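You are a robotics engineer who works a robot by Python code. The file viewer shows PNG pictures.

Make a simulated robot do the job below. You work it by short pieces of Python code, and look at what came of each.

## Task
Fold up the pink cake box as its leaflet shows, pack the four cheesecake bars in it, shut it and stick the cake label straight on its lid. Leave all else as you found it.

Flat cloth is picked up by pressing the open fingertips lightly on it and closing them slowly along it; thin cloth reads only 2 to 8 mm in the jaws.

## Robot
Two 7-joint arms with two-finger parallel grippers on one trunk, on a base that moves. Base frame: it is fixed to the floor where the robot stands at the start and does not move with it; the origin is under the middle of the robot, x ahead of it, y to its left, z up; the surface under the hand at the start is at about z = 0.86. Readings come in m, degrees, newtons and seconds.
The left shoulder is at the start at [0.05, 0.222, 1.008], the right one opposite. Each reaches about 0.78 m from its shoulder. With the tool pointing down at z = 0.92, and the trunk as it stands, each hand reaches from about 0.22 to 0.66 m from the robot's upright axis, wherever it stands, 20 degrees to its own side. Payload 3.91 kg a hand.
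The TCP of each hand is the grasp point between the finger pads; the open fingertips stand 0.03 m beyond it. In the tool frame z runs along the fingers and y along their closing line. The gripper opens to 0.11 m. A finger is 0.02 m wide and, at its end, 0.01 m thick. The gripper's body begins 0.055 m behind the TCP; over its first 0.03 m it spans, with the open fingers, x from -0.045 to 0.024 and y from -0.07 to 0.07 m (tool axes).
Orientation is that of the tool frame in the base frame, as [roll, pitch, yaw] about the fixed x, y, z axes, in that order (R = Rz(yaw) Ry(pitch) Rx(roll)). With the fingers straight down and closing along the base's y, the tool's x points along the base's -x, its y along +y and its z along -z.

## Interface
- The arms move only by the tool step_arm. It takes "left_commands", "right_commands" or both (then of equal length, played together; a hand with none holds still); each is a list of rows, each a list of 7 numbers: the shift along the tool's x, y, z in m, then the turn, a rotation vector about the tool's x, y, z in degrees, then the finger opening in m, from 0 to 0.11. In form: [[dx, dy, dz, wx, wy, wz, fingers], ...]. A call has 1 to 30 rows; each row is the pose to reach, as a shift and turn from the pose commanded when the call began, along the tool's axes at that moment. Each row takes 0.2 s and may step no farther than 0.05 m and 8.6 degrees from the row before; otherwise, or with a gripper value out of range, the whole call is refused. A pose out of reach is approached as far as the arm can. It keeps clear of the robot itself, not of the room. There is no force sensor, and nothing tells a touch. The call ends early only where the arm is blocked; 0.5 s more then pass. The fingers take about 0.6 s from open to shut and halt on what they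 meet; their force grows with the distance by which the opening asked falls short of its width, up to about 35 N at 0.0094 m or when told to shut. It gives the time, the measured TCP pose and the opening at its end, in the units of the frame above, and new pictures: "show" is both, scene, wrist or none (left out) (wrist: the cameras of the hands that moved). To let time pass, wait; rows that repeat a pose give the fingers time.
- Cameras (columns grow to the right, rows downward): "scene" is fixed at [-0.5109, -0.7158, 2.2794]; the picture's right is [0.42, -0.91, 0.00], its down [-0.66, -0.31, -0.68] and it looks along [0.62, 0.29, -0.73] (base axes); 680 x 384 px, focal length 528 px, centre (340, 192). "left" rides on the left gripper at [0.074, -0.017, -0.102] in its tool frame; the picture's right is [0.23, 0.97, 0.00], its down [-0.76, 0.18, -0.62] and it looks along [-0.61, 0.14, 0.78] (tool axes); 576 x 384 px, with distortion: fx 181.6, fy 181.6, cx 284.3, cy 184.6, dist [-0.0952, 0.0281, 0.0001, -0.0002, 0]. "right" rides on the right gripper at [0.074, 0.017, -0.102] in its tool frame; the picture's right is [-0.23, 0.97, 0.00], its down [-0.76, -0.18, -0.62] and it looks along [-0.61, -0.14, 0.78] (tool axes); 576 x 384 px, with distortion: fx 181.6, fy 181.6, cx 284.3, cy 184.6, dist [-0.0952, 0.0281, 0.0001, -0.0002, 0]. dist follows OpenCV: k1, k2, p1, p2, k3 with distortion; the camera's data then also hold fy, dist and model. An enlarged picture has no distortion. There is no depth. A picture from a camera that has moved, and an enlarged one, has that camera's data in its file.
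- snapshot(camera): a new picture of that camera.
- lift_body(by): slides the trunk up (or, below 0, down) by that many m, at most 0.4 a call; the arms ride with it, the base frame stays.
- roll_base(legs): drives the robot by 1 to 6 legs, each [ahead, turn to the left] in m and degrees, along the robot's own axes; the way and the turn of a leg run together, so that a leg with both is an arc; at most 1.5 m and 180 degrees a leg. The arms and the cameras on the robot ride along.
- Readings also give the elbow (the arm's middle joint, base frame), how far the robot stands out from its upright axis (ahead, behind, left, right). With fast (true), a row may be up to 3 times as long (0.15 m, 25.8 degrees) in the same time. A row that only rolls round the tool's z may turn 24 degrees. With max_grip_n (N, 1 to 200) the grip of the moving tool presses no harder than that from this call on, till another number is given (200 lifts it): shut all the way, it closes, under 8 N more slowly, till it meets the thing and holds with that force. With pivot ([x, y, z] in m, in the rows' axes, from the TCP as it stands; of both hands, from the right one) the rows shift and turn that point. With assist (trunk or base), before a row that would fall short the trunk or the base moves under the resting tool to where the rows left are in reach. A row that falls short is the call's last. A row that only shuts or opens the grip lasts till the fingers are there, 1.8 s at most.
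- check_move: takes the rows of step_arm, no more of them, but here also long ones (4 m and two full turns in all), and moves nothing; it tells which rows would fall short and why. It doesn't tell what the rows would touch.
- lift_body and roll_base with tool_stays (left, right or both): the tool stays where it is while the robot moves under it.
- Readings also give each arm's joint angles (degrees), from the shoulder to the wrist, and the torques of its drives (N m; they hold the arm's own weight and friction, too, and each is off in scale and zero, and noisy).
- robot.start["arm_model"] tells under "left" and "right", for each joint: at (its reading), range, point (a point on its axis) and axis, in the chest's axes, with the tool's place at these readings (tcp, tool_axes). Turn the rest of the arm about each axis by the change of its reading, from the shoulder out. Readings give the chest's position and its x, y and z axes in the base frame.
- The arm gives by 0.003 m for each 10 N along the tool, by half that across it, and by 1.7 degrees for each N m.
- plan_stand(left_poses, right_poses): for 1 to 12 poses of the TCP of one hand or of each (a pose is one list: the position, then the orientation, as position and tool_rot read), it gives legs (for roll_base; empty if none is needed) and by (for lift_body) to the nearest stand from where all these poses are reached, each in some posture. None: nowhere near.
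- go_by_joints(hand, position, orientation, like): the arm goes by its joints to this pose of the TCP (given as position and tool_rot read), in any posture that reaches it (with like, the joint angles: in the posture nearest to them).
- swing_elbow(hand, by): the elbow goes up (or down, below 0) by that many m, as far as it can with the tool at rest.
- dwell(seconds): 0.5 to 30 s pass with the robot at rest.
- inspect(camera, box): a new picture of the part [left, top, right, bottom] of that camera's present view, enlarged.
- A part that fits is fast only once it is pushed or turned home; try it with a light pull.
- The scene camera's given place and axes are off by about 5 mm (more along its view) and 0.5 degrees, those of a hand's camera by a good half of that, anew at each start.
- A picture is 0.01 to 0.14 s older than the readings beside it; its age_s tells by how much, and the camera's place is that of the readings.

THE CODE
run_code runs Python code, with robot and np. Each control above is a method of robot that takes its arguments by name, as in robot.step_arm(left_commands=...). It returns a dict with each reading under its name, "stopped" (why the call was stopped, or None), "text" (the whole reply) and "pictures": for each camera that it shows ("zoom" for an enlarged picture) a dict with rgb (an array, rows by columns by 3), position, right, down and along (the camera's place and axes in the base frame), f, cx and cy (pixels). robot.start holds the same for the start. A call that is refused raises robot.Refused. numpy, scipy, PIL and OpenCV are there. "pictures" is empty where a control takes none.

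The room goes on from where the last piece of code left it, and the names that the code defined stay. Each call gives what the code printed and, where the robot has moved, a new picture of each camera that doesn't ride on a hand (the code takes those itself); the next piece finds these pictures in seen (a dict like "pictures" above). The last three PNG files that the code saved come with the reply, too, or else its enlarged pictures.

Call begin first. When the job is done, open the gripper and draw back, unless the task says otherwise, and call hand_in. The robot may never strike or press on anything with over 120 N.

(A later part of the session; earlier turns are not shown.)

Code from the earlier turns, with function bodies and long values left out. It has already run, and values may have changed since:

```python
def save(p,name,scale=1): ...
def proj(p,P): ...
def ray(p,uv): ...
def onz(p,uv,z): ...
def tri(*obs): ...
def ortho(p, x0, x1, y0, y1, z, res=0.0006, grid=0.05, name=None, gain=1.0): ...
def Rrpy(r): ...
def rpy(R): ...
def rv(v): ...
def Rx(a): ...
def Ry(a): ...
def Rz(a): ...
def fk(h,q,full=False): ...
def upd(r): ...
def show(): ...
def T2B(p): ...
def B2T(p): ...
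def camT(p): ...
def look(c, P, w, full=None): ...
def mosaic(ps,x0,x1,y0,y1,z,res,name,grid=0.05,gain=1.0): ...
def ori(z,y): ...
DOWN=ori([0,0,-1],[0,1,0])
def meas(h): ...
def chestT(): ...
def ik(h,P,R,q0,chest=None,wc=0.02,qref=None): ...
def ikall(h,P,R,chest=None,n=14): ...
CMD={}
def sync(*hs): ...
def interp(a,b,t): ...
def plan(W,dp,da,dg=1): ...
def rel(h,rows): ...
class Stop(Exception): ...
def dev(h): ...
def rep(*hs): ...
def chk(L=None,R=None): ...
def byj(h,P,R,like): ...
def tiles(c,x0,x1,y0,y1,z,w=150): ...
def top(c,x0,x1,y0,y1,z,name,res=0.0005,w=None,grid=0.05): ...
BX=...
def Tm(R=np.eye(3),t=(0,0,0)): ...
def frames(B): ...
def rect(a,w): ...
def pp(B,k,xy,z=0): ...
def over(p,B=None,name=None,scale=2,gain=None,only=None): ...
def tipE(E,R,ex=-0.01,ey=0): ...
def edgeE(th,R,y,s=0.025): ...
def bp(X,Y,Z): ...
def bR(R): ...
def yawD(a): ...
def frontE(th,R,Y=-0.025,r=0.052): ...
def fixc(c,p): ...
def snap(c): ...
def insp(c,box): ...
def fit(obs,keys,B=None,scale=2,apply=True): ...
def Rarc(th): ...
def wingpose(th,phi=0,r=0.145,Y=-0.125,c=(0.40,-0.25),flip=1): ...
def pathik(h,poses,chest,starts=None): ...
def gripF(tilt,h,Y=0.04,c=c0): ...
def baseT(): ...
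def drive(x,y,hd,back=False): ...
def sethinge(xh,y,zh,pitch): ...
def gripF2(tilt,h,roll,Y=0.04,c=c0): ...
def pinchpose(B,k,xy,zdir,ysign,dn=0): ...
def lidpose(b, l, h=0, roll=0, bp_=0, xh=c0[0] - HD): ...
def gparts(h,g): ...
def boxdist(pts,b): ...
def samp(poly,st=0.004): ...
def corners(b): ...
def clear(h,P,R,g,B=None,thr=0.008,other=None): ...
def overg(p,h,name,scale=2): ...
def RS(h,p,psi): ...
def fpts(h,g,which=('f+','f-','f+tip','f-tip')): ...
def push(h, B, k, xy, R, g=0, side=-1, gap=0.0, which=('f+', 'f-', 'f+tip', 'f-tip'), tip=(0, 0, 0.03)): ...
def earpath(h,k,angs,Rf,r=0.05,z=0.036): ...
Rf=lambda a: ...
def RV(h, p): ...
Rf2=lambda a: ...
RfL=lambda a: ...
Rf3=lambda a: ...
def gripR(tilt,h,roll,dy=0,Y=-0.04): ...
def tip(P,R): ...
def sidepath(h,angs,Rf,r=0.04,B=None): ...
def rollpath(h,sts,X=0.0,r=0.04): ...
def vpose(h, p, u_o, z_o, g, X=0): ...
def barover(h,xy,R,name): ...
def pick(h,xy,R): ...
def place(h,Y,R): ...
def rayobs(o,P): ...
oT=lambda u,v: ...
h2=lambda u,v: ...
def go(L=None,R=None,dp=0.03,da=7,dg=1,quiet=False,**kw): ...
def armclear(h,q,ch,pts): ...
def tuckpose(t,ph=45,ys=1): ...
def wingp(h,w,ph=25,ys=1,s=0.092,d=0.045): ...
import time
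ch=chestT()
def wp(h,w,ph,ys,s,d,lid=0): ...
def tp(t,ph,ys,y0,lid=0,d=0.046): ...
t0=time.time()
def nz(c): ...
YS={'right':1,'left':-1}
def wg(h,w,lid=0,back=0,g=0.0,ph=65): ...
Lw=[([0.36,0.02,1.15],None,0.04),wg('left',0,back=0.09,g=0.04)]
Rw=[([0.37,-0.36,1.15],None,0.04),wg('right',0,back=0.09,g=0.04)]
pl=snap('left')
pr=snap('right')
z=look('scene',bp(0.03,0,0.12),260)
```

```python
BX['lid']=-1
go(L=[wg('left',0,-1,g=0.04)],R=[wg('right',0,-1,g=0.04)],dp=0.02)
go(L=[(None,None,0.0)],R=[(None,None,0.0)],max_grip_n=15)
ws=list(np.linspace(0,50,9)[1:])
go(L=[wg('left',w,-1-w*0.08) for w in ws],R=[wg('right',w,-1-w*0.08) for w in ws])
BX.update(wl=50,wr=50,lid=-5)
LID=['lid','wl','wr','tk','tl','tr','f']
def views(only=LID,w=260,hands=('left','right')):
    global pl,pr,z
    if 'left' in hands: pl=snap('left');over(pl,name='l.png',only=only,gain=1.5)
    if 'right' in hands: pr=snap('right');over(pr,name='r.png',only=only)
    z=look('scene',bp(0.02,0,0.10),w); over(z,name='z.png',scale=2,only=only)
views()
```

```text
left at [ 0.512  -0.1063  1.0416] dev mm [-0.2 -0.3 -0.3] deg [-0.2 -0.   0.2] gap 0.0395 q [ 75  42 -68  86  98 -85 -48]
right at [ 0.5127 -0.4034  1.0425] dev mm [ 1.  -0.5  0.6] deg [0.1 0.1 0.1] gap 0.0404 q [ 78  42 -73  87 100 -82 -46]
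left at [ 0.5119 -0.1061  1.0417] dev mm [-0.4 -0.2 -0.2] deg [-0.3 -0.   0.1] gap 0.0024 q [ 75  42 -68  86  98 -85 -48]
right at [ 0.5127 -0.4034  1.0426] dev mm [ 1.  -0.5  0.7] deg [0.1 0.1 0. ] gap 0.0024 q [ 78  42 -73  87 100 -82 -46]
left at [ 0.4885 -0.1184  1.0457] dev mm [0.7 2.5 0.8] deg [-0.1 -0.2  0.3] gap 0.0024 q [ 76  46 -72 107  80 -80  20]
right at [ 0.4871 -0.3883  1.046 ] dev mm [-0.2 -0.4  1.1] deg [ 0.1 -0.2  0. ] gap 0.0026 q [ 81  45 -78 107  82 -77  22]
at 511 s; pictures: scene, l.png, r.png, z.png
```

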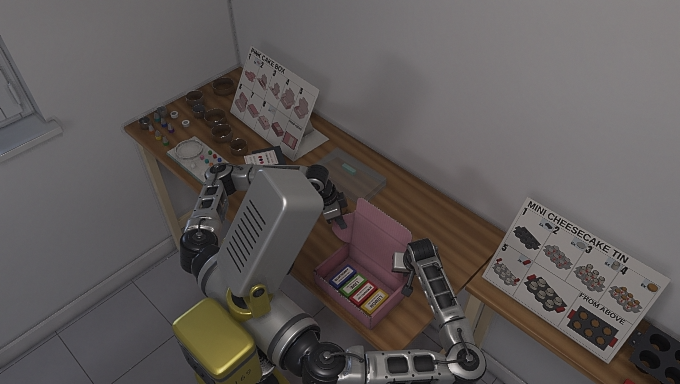

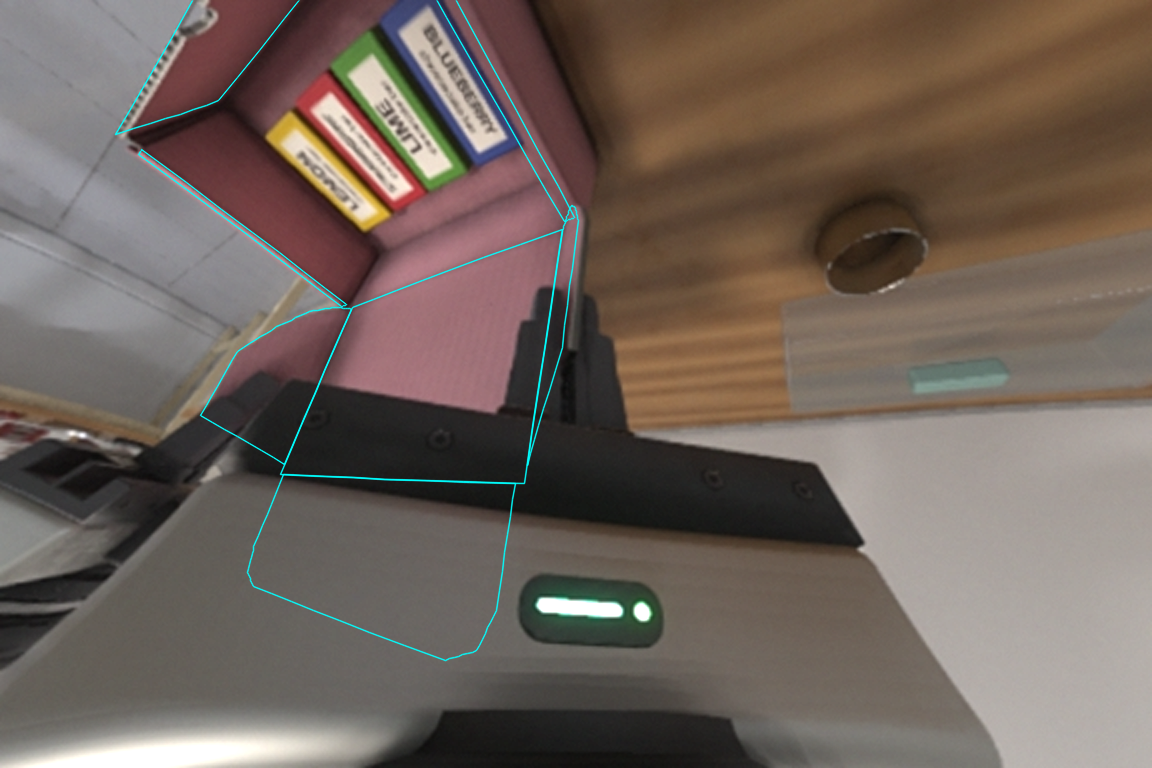

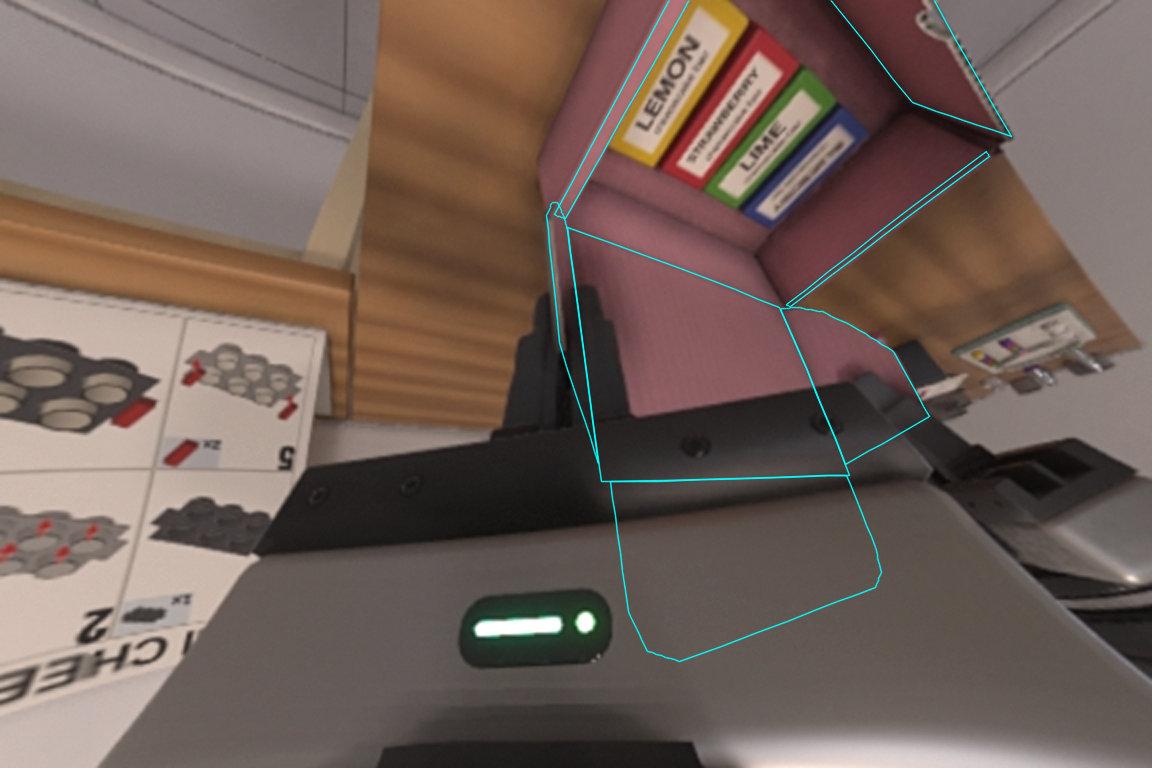

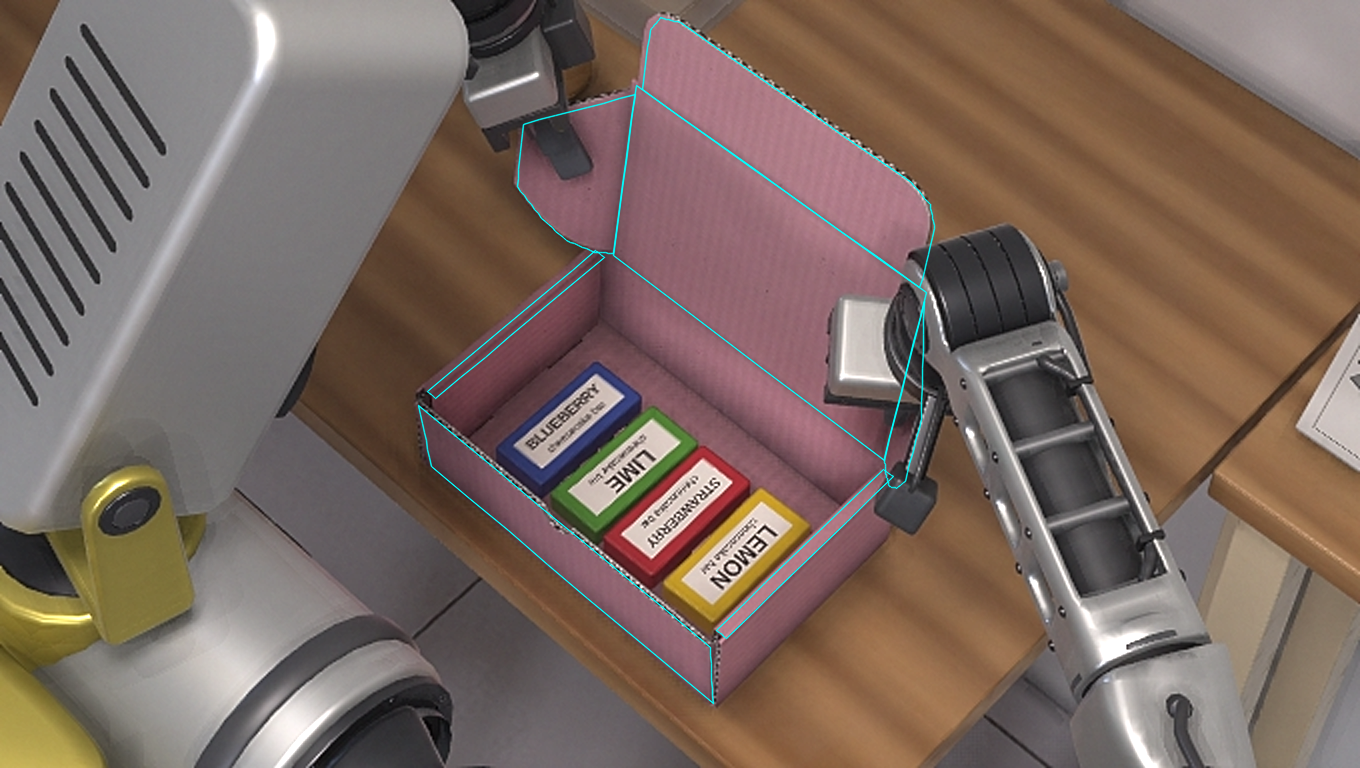

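```python
ws=list(np.linspace(50,104,10)[1:])
Lw=[wg('left',w,-5) for w in ws];Rw=[wg('right',w,-5) for w in ws]
print({k:v for k,v in clear('right',*Rw[-1],dict(BX,wl=104,wr=104),thr=0.015,other=Lw[-1]).items() if ':wr' not in k})
chk(L=Lw,R=Rw)
go(L=Lw,R=Rw)
BX.update(wl=104,wr=104)
z=look('scene',bp(0.02,0,0.10),260); over(z,name='z0.png',scale=2,only=LID)
ws=list(np.linspace(104,66,7)[1:])
go(L=[wg('left',w,-3) for w in ws],R=[wg('right',w,-3) for w in ws])
go(L=[(None,None,0.03)],R=[(None,None,0.03)])
BX.update(wl=65,wr=65,lid=-1)
views(hands=('right',))
```

```text
{}
every row is in reach
left at [ 0.4805 -0.1561  1.0456] dev mm [ 1.3  1.9 -0.2] deg [-0.1  0.1  0.1] gap 0.0024 q [  80   30  -77  107   65 -100   86]
right at [ 0.4798 -0.3491  1.0462] dev mm [1.  1.6 0.4] deg [-0.1 -0.1 -0.4] gap 0.0026 q [ 85  28 -83 106  68 -98  89]
left at [ 0.478  -0.1304  1.044 ] dev mm [ 0.3  0.4 -0.6] deg [ 0.1 -0.2 -0.2] gap 0.0024 q [ 77  44 -74 113  70 -82  43]
right at [ 0.4772 -0.3778  1.045 ] dev mm [-0.1  0.2  0.4] deg [-0.1 -0.3  0.2] gap 0.0026 q [ 82  43 -81 113  72 -80  46]
left at [ 0.4779 -0.1307  1.044 ] dev mm [ 0.2  0.1 -0.6] deg [ 0.2 -0.2 -0.2] gap 0.0305 q [ 77  44 -74 113  70 -82  43]
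right at [ 0.4776 -0.376   1.0449] dev mm [0.4 1.9 0.3] deg [-0.1 -0.3  0.2] gap 0.0304 q [ 82  43 -81 113  72 -80  46]
at 515 s; pictures: scene, z0.png, r.png, z.png
```

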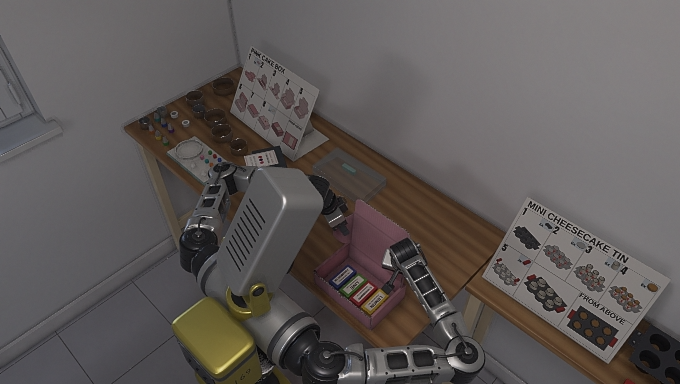

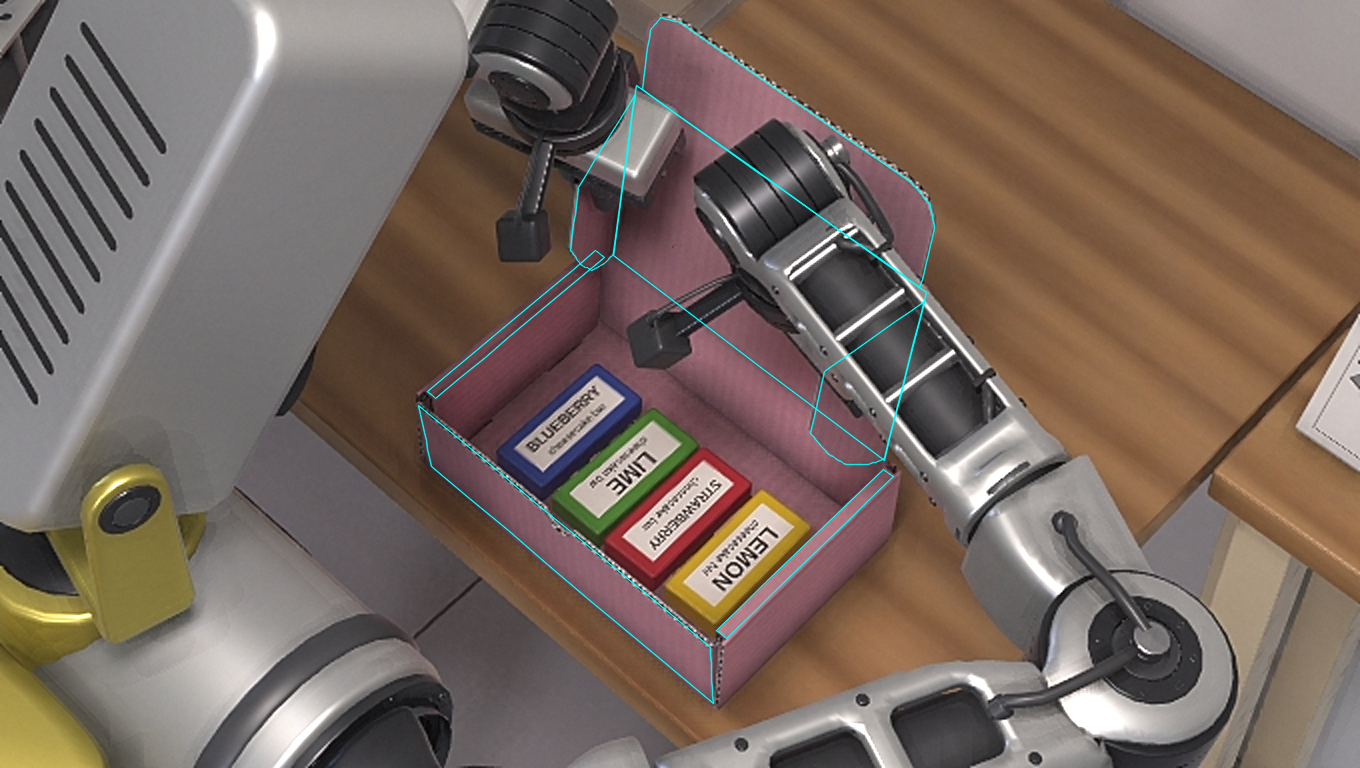

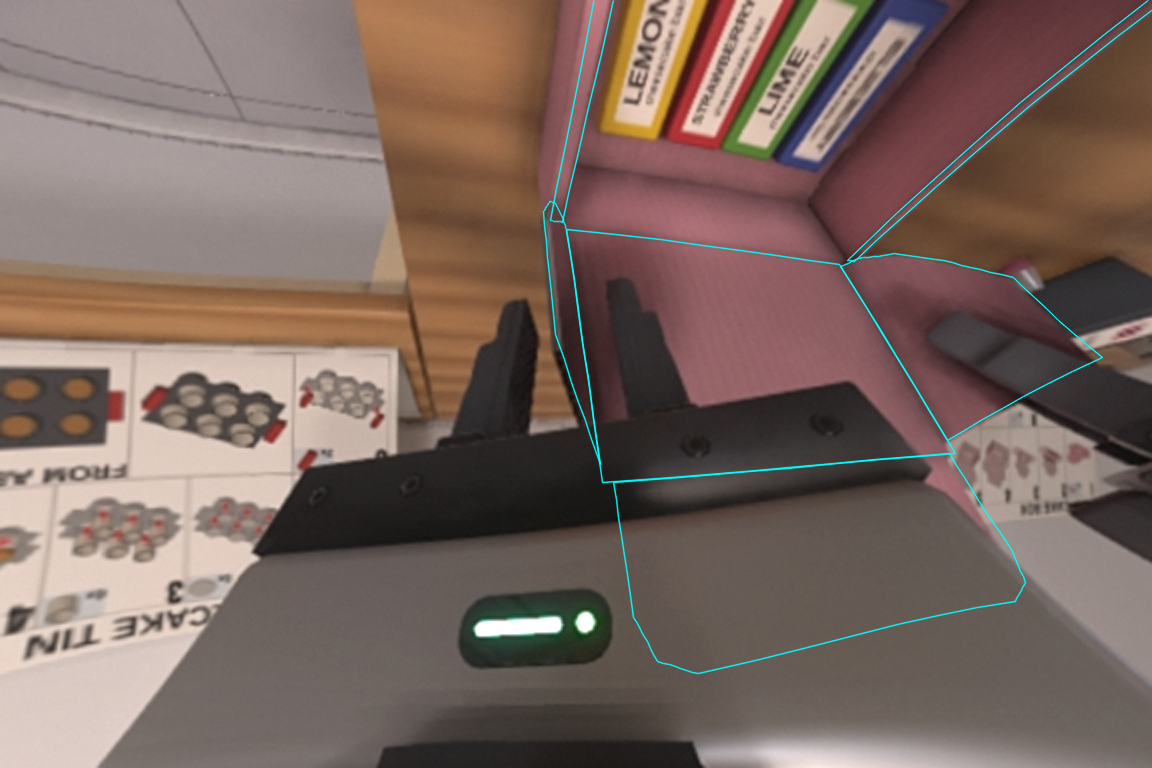

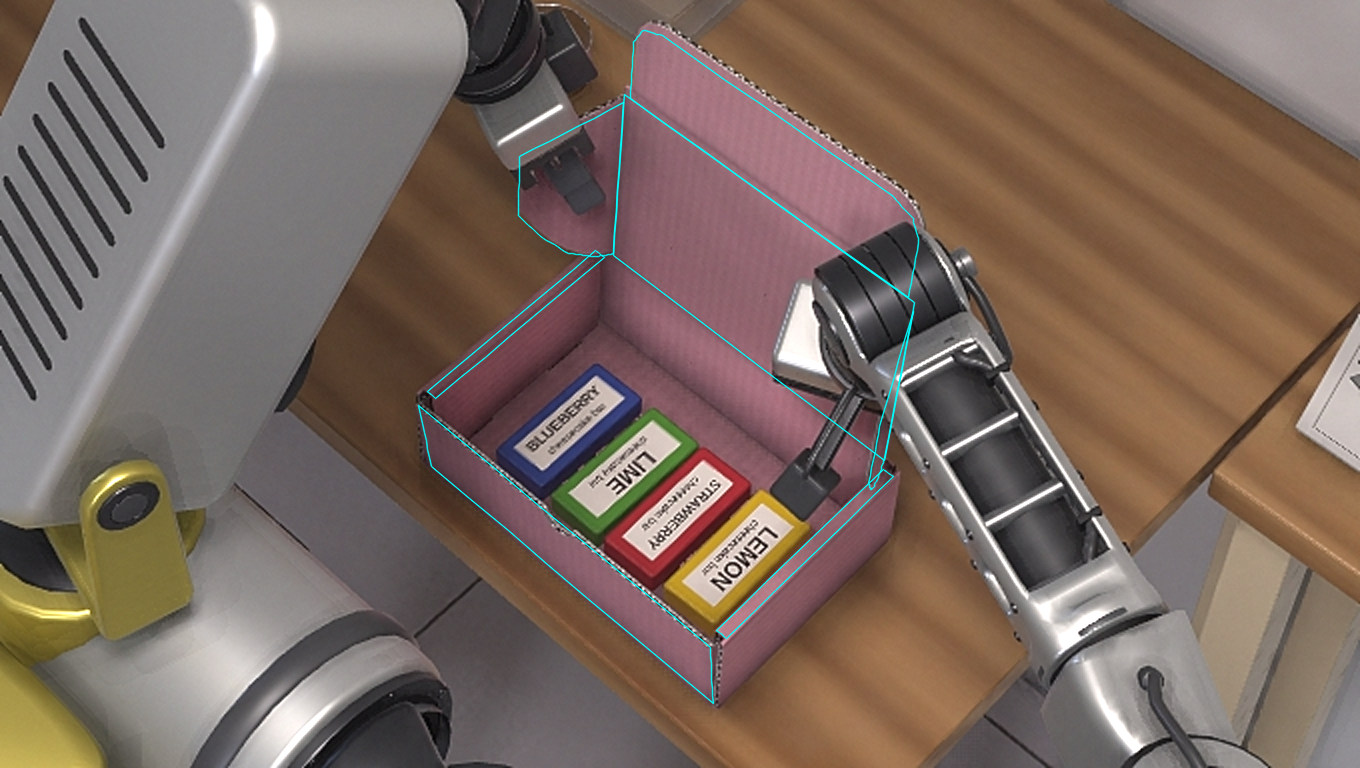

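```python
BX['lid']=-3
go(L=[wg('left',66,-3,back=0.10,g=0.03)],R=[wg('right',66,-3,back=0.10,g=0.03)])
go(L=[([0.42,0.0,1.15],yawD(60),0.03)],R=[([0.45,-0.42,1.20],None,0.04)])
r=upd(robot.roll_base(legs=[[-0.08,0]]));sync();print(r['stopped'],baseT(),chestT()[0])
def tg(t,lid=-3,back=0,g=0.0,ph=30,ys=1,y0=-0.06,d=0.048):
    P,R=tp(t,ph,ys,y0,lid,d);return (P-back*R[:,2],R,g)
for ys in (1,-1):
    print(ys,[nz(clear('right',*tg(t,ys=ys,g=0.003),dict(BX,tk=t),thr=0.012)) for t in (0,60,90,110)])
    chk(R=[(np.array([0.45,-0.38,1.21]),tg(0,ys=ys)[1],0.04),tg(0,back=0.07,g=0.04,ys=ys)]+[tg(t,ys=ys) for t in np.linspace(0,110,12)])
```

```text
left at [ 0.4474 -0.1129  1.1371] dev mm [ 1.4  0.7 -0.7] deg [ 0.  -0.2 -0.2] gap 0.0305 q [ 87  48 -68 118  84 -92  45]
right at [ 0.4444 -0.3942  1.1386] dev mm [-1.1  0.9  0.8] deg [-0.1 -0.3  0.2] gap 0.0304 q [ 92  47 -73 118  85 -90  47]
left at [0.42   0.0013 1.151 ] dev mm [-0.   1.3  1. ] deg [0.1 0.3 0.1] gap 0.0305 q [  96   58  -75  108  100 -109   -8]
right at [ 0.4487 -0.4178  1.1991] dev mm [-1.3  2.2 -0.9] deg [ 0.1 -0.1  0.3] gap 0.0404 q [ 98  48 -68 112  93 -96  42]
None (np.float64(-0.06286386002551798), np.float64(-0.25937175078001856), 0.05000000000000071) [-0.0629 -0.2594  1.2226]
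1 [{}, {}, {}, {'f+tip:lid': 10}]
every row is in reach
-1 [{}, {}, {}, {'f-tip:lid': 10, 'box:wr': 9}]
every row is in reach
at 520 s; pictures: scene
```

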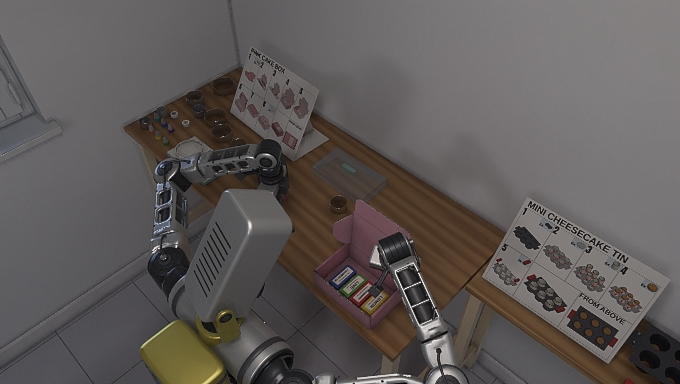

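```python
go(R=[(np.array([0.45,-0.38,1.215]),tg(0)[1],0.045),tg(0,back=0.075,g=0.045)])
views(hands=('right',),w=300)
```

```text
right at [ 0.5264 -0.3536  1.1934] dev mm [-0.5 -1.6  0.7] deg [ 0.2 -0.1 -0. ] gap 0.0444 q [  96   13  -65   36  102 -100  -59]
at 523 s; pictures: scene, r.png, z.png
```

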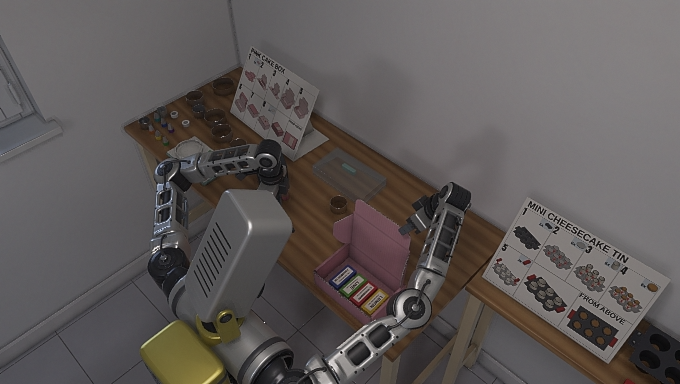

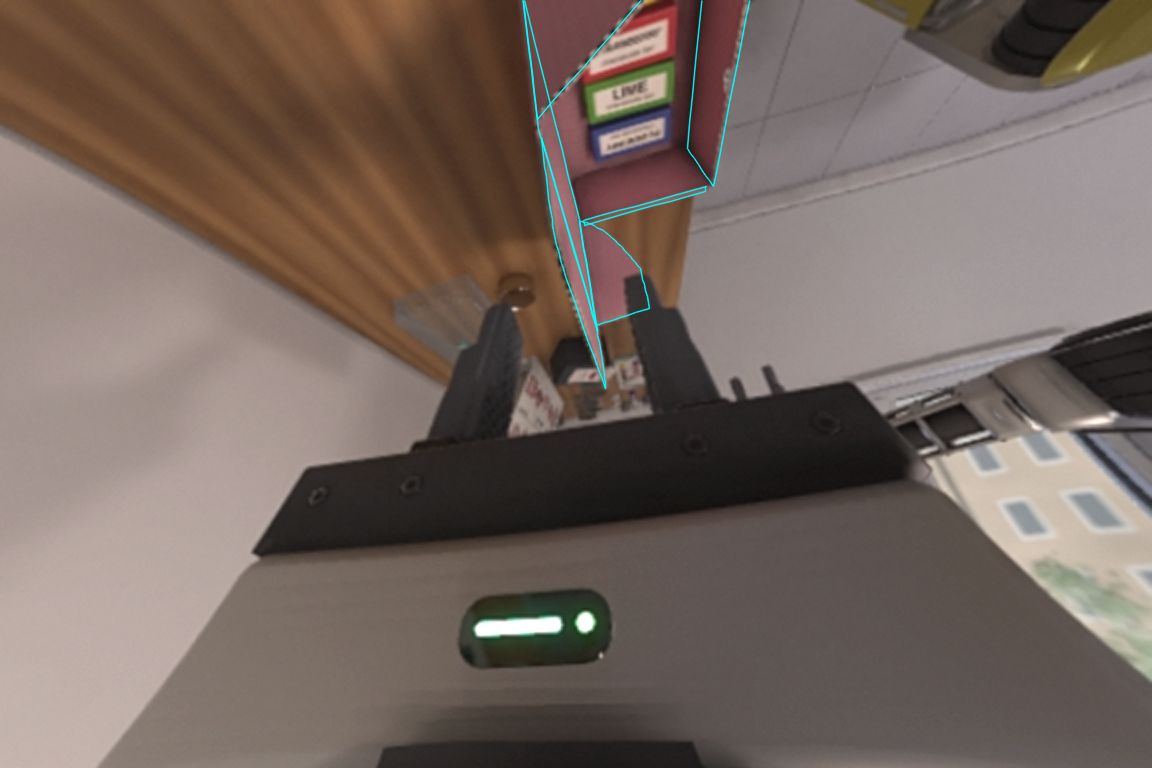

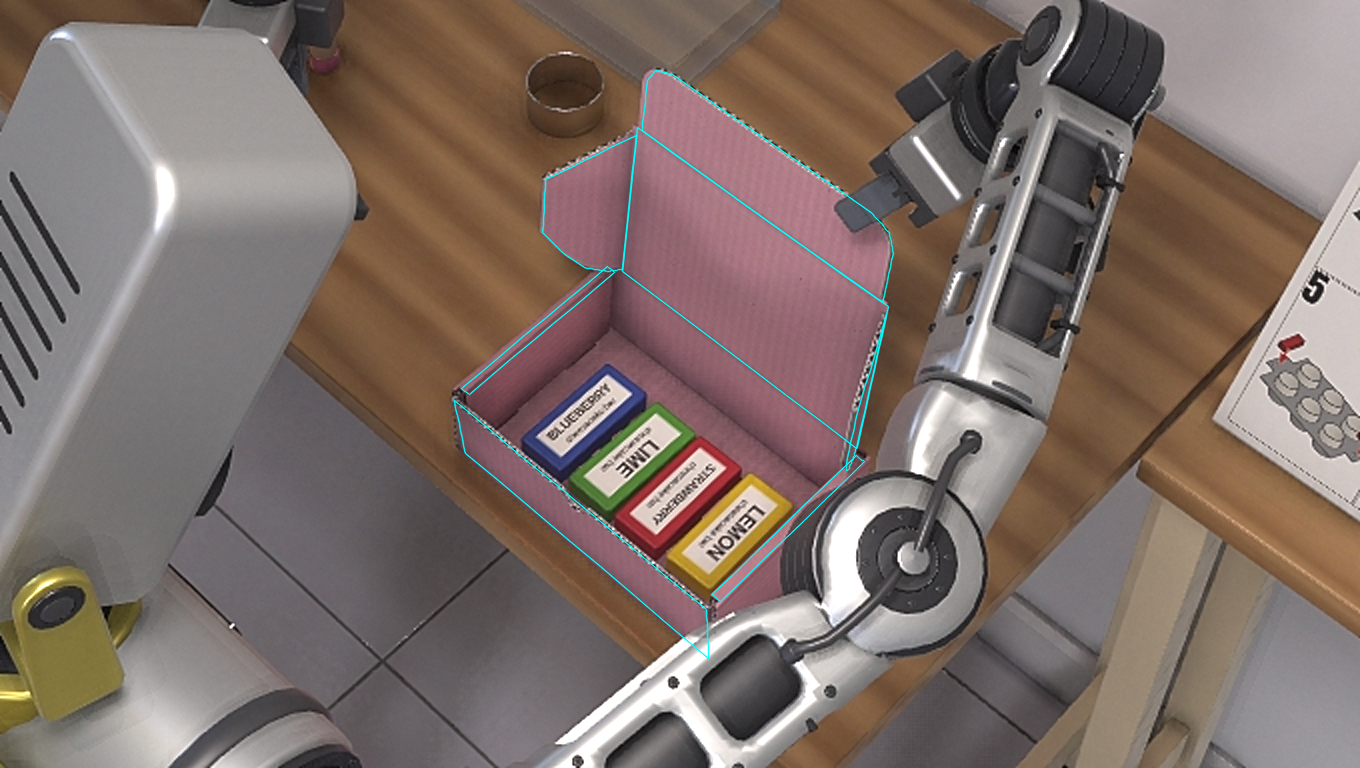

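```python
go(R=[tg(0,g=0.045)],dp=0.02)
go(R=[(None,None,0.0)],max_grip_n=20)
ts=np.linspace(0,60,13)[1:]
go(R=[tg(t,-3+t*0.05) for t in ts])
BX.update(tk=60,lid=0)
views(hands=('right',),w=300)
```

```text
right at [ 0.521  -0.3155  1.1275] dev mm [-1.2 -1.  -0.4] deg [-0.  -0.2 -0.3] gap 0.0444 q [ 89  14 -69  46 103 -91 -55]
right at [ 0.521  -0.315   1.1264] dev mm [-1.1 -0.6 -1.5] deg [ 0.1 -0.1  0.1] gap 0.0024 q [ 90  14 -69  45 102 -91 -55]
right at [ 0.4699 -0.3141  1.1046] dev mm [ 0.1  0.2 -0.8] deg [-0.1  0.4  0.1] gap 0.0024 q [ 70  42 -72 114  37 -50 -25]
at 529 s; pictures: scene, r.png, z.png
```

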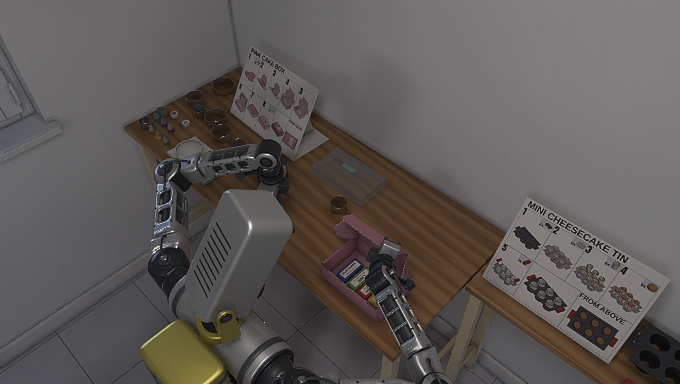

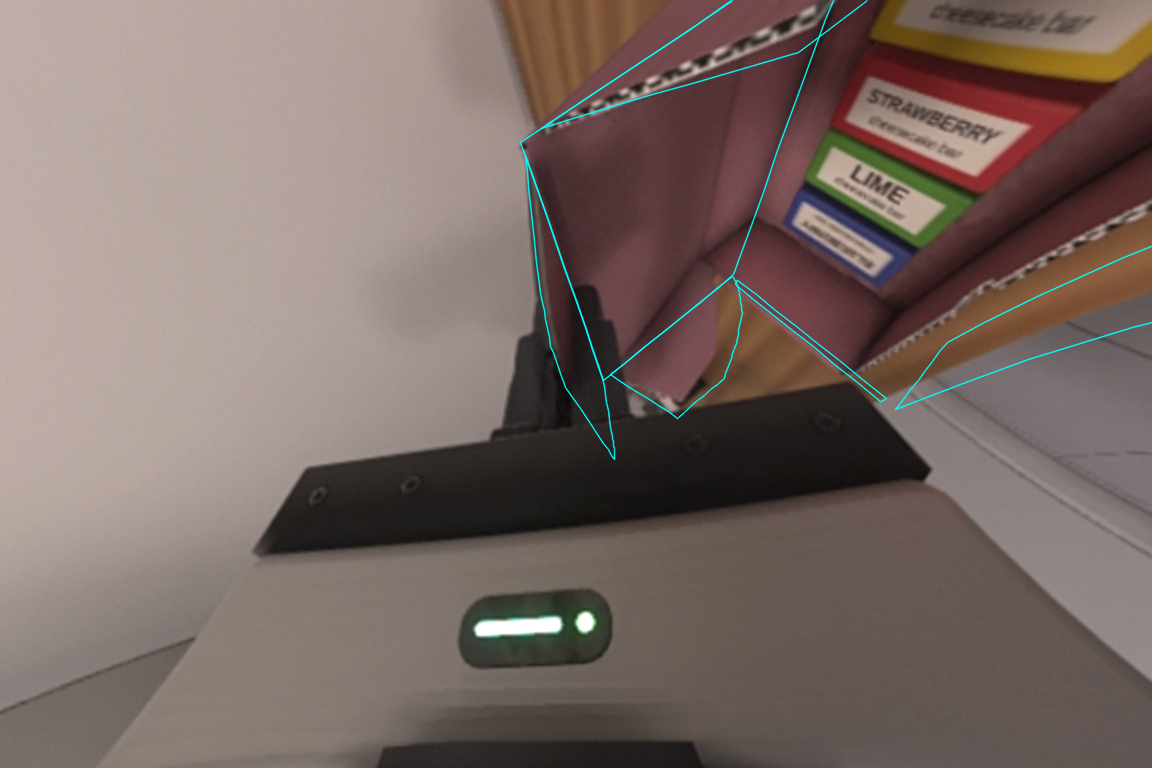

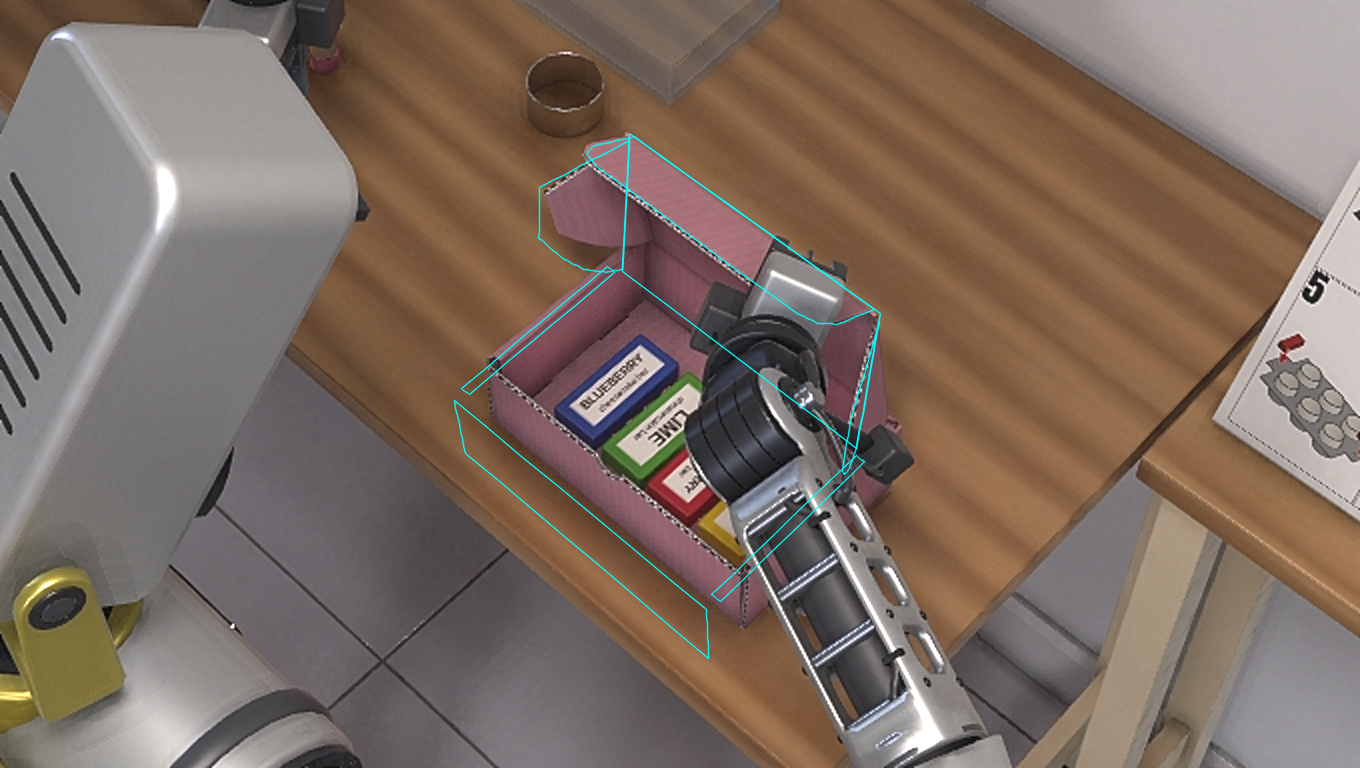

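```python
B0=dict(BX)
def pix(p,B,k,xy): return ((proj(p,pp(B,k,xy))+.5)*2-.5).round(0)
for xy in [(0,-0.114),(0.072,-0.114),(0.072,0.114),(0,0.114)]: print(xy,pix(z,BX,'f',xy))
fit([(z,'f',(0.072,-0.114),np.array([489,366])),(z,'f',(0.072,0.114),np.array([742,574])),(z,'f',(0,0.114),np.array([743,626]))],['x','y','yaw'])
dx=BX['x']-B0['x'];al=np.degrees(np.arcsin(dx/0.1465));print(dx,al)
BX.update(lid=al,tk=60-al)
over(z,name='z.png',only=LID+['sl','sr']);over(pr,name='r.png',only=LID)
Rh=bR(Ry(-35)@DOWN);print(Rh.round(2))
Ph=bp(-0.05,0.1125,0.072)
for B in (BX,dict(BX,lid=0,tk=110)):
    print(clear('left',Ph,Rh,0.04,B,thr=0.015,other=tg(110,0)))
print(clear('left',Ph-0.08*Rh[:,2],Rh,0.04,BX,thr=0.02,other=(*CMD['right'],0)))
chk(L=[(Ph-0.08*Rh[:,2]+[0,0.05,0.03],Rh,0.04),(Ph-0.08*Rh[:,2],Rh,0.04),(Ph,Rh,0.04)])
```

```text
(0, -0.114) [465. 453.]
(0.072, -0.114) [454. 400.]
(0.072, 0.114) [706. 609.]
(0, 0.114) [708. 658.]
{'x': 0.4659, 'y': -0.2546, 'yaw': -0.5071} resid [ 2.  2. -1.  0. -1. -2.]
0.03490487898655231 13.783781908459757
[[-0.82  0.01  0.57]
 [ 0.01  1.   -0.01]
 [-0.57  0.   -0.82]]
{'f-:f': 12, 'f+tip:sl': 14, 'f+:sl': 14, 'f+tip:tl': 14, 'f+:tl': 14}
{'f-:f': 12, 'f+tip:sl': 14, 'f+:sl': 14, 'f+tip:tl': 14, 'f+:tl': 14}
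{}
every row is in reach
at 529 s; pictures: scene, z.png, r.png
```

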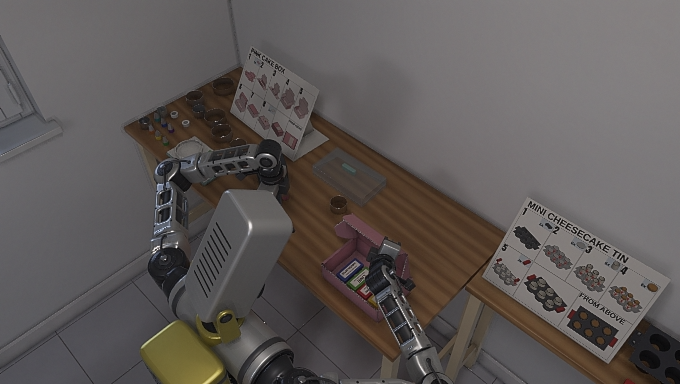

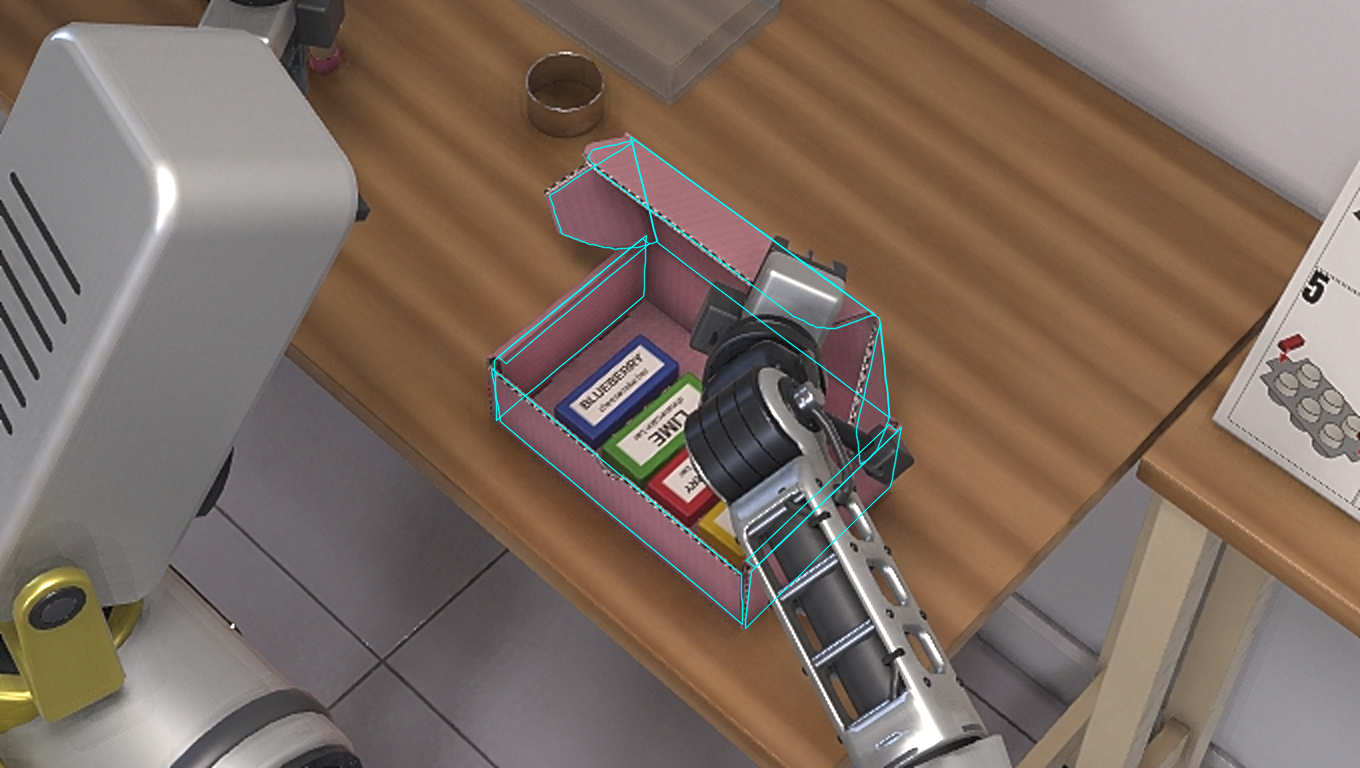

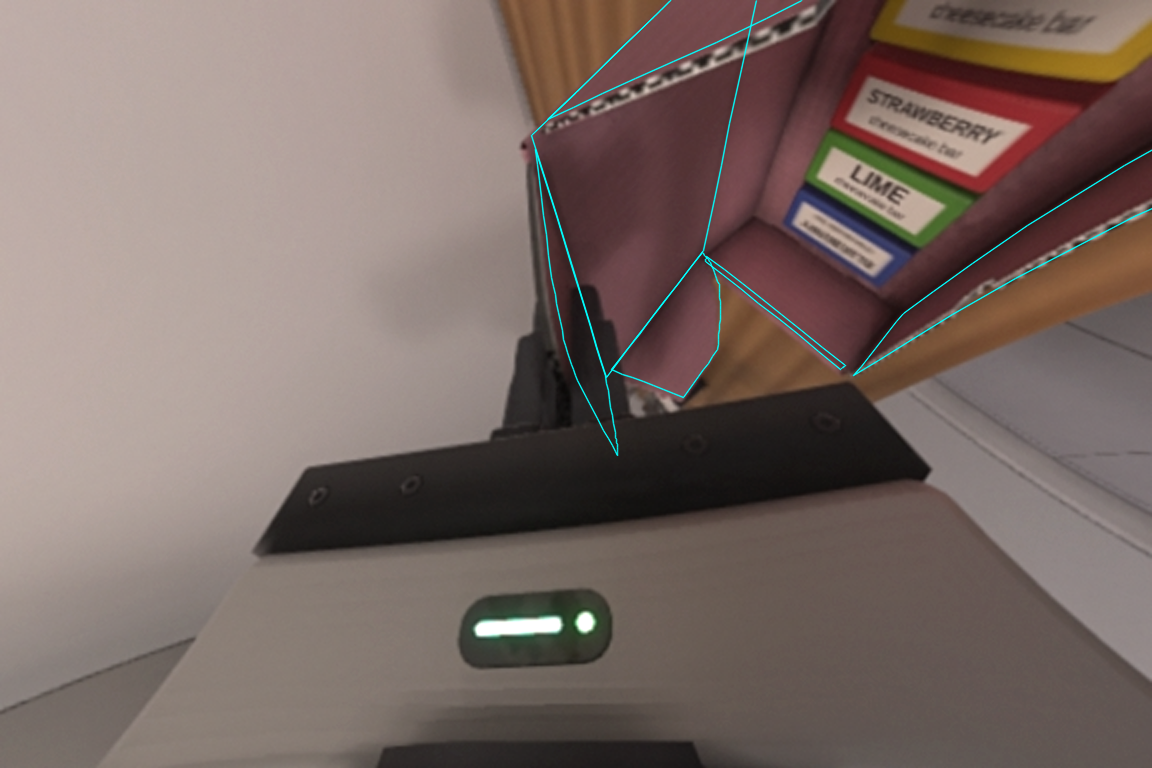

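```python
BX.update(yaw=-0.2,y=-0.2543)
Rh=bR(Ry(-35)@DOWN);Ph=bp(-0.048,0.1125,0.070)
go(L=[(Ph-0.08*Rh[:,2]+[0,0.05,0.03],Rh,0.04),(Ph-0.08*Rh[:,2],Rh,0.04),(Ph-0.045*Rh[:,2],Rh,0.04)])
views(hands=('left',),w=300,only=LID+['sl','il'])
```

```text
left at [ 0.3927 -0.1414  0.9676] dev mm [0.2 0.2 0.7] deg [ 0.3 -0.1 -0. ] gap 0.0398 q [ 71  40 -89 120  36 -82  83]
at 533 s; pictures: scene, l.png, z.png
```

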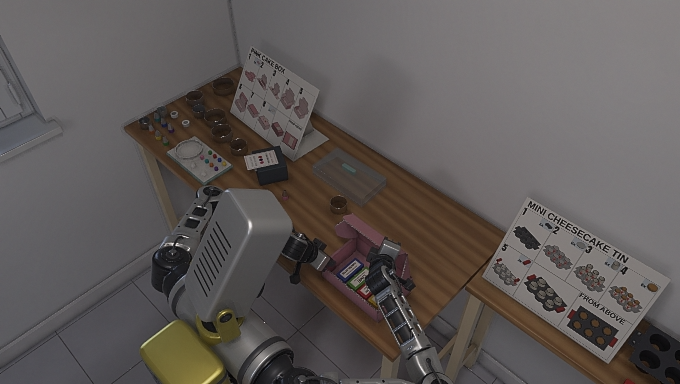

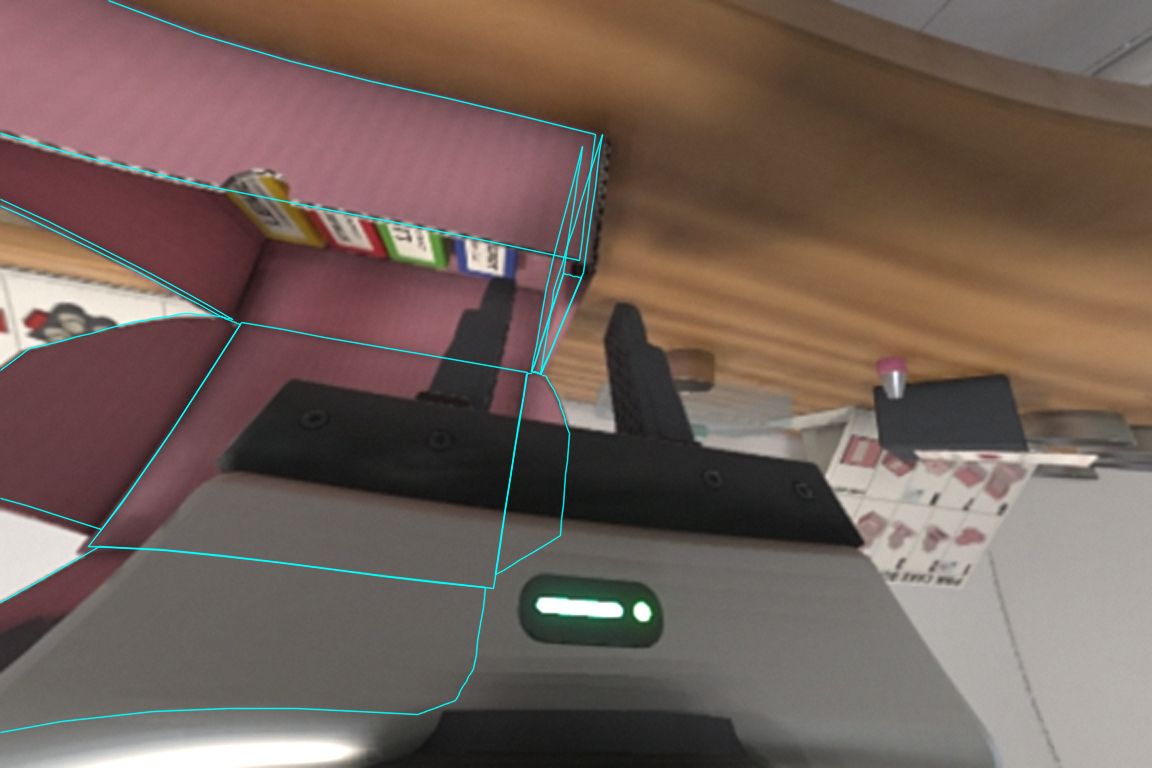

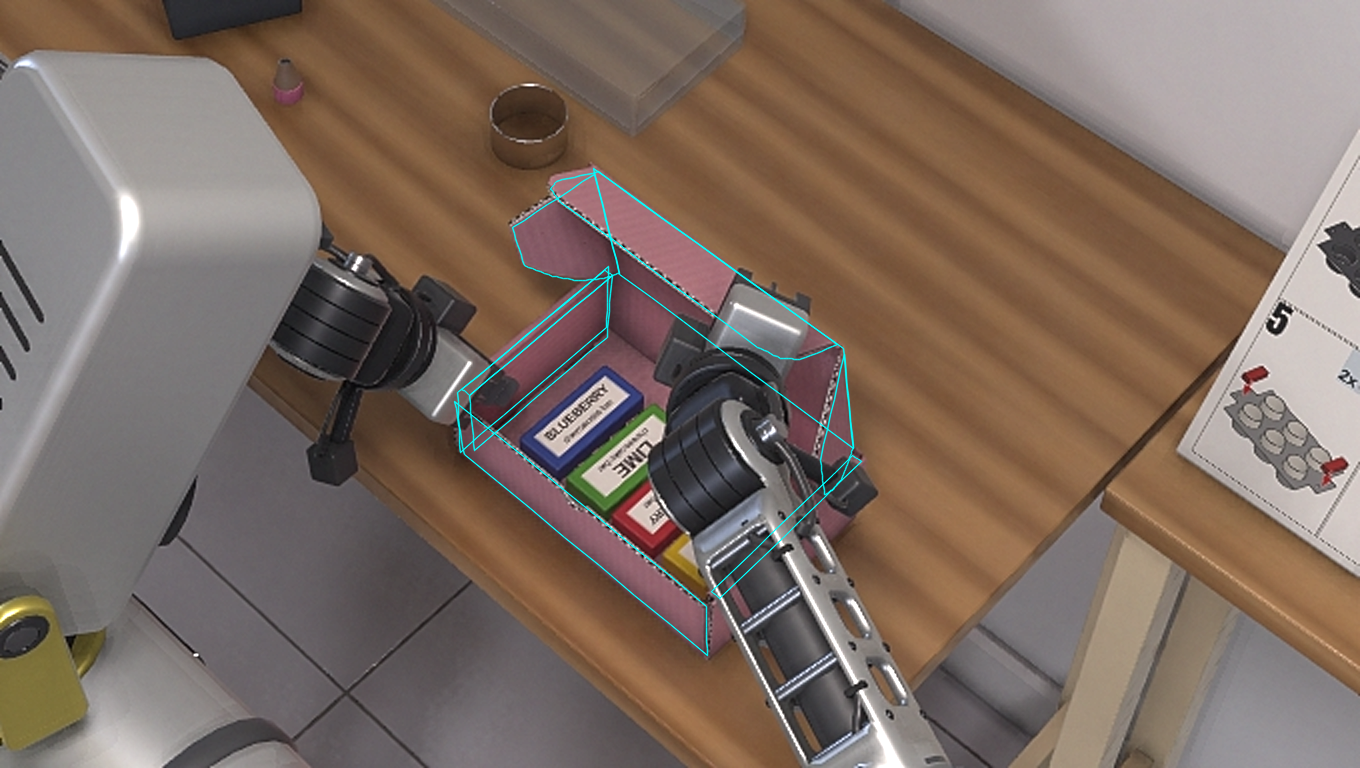

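```python
Ph=bp(-0.048,0.1138,0.070)
go(L=[(Ph,Rh,0.04)],dp=0.015)
go(L=[(None,None,0.0)],max_grip_n=10)
W=[tg(60-l,l) for l in np.linspace(11,-3,7)]+[tg(t,-3) for t in np.linspace(63,109,11)[1:]]
chk(R=W)
go(R=W)
BX.update(tk=109,lid=-3)
views(w=300)
```

```text
left at [ 0.4176 -0.1398  0.9313] dev mm [-0.7  0.5  1.3] deg [ 0.2 -0.1 -0.2] gap 0.0398 q [ 67  38 -90 111  33 -75  81]
left at [ 0.4179 -0.1387  0.93  ] dev mm [-0.4  1.6  0. ] deg [ 0.4 -0.2 -0.1] gap 0.0088 q [ 67  38 -90 111  33 -76  81]
every row is in reach
right at [ 0.5056 -0.3146  1.069 ] dev mm [-1.2 -0.1  1.1] deg [ 0.  -0.2  0.9] gap 0.0024 q [ 26  22 -38  97 -54  -8 -12]
at 540 s; pictures: scene, l.png, r.png, z.png
```

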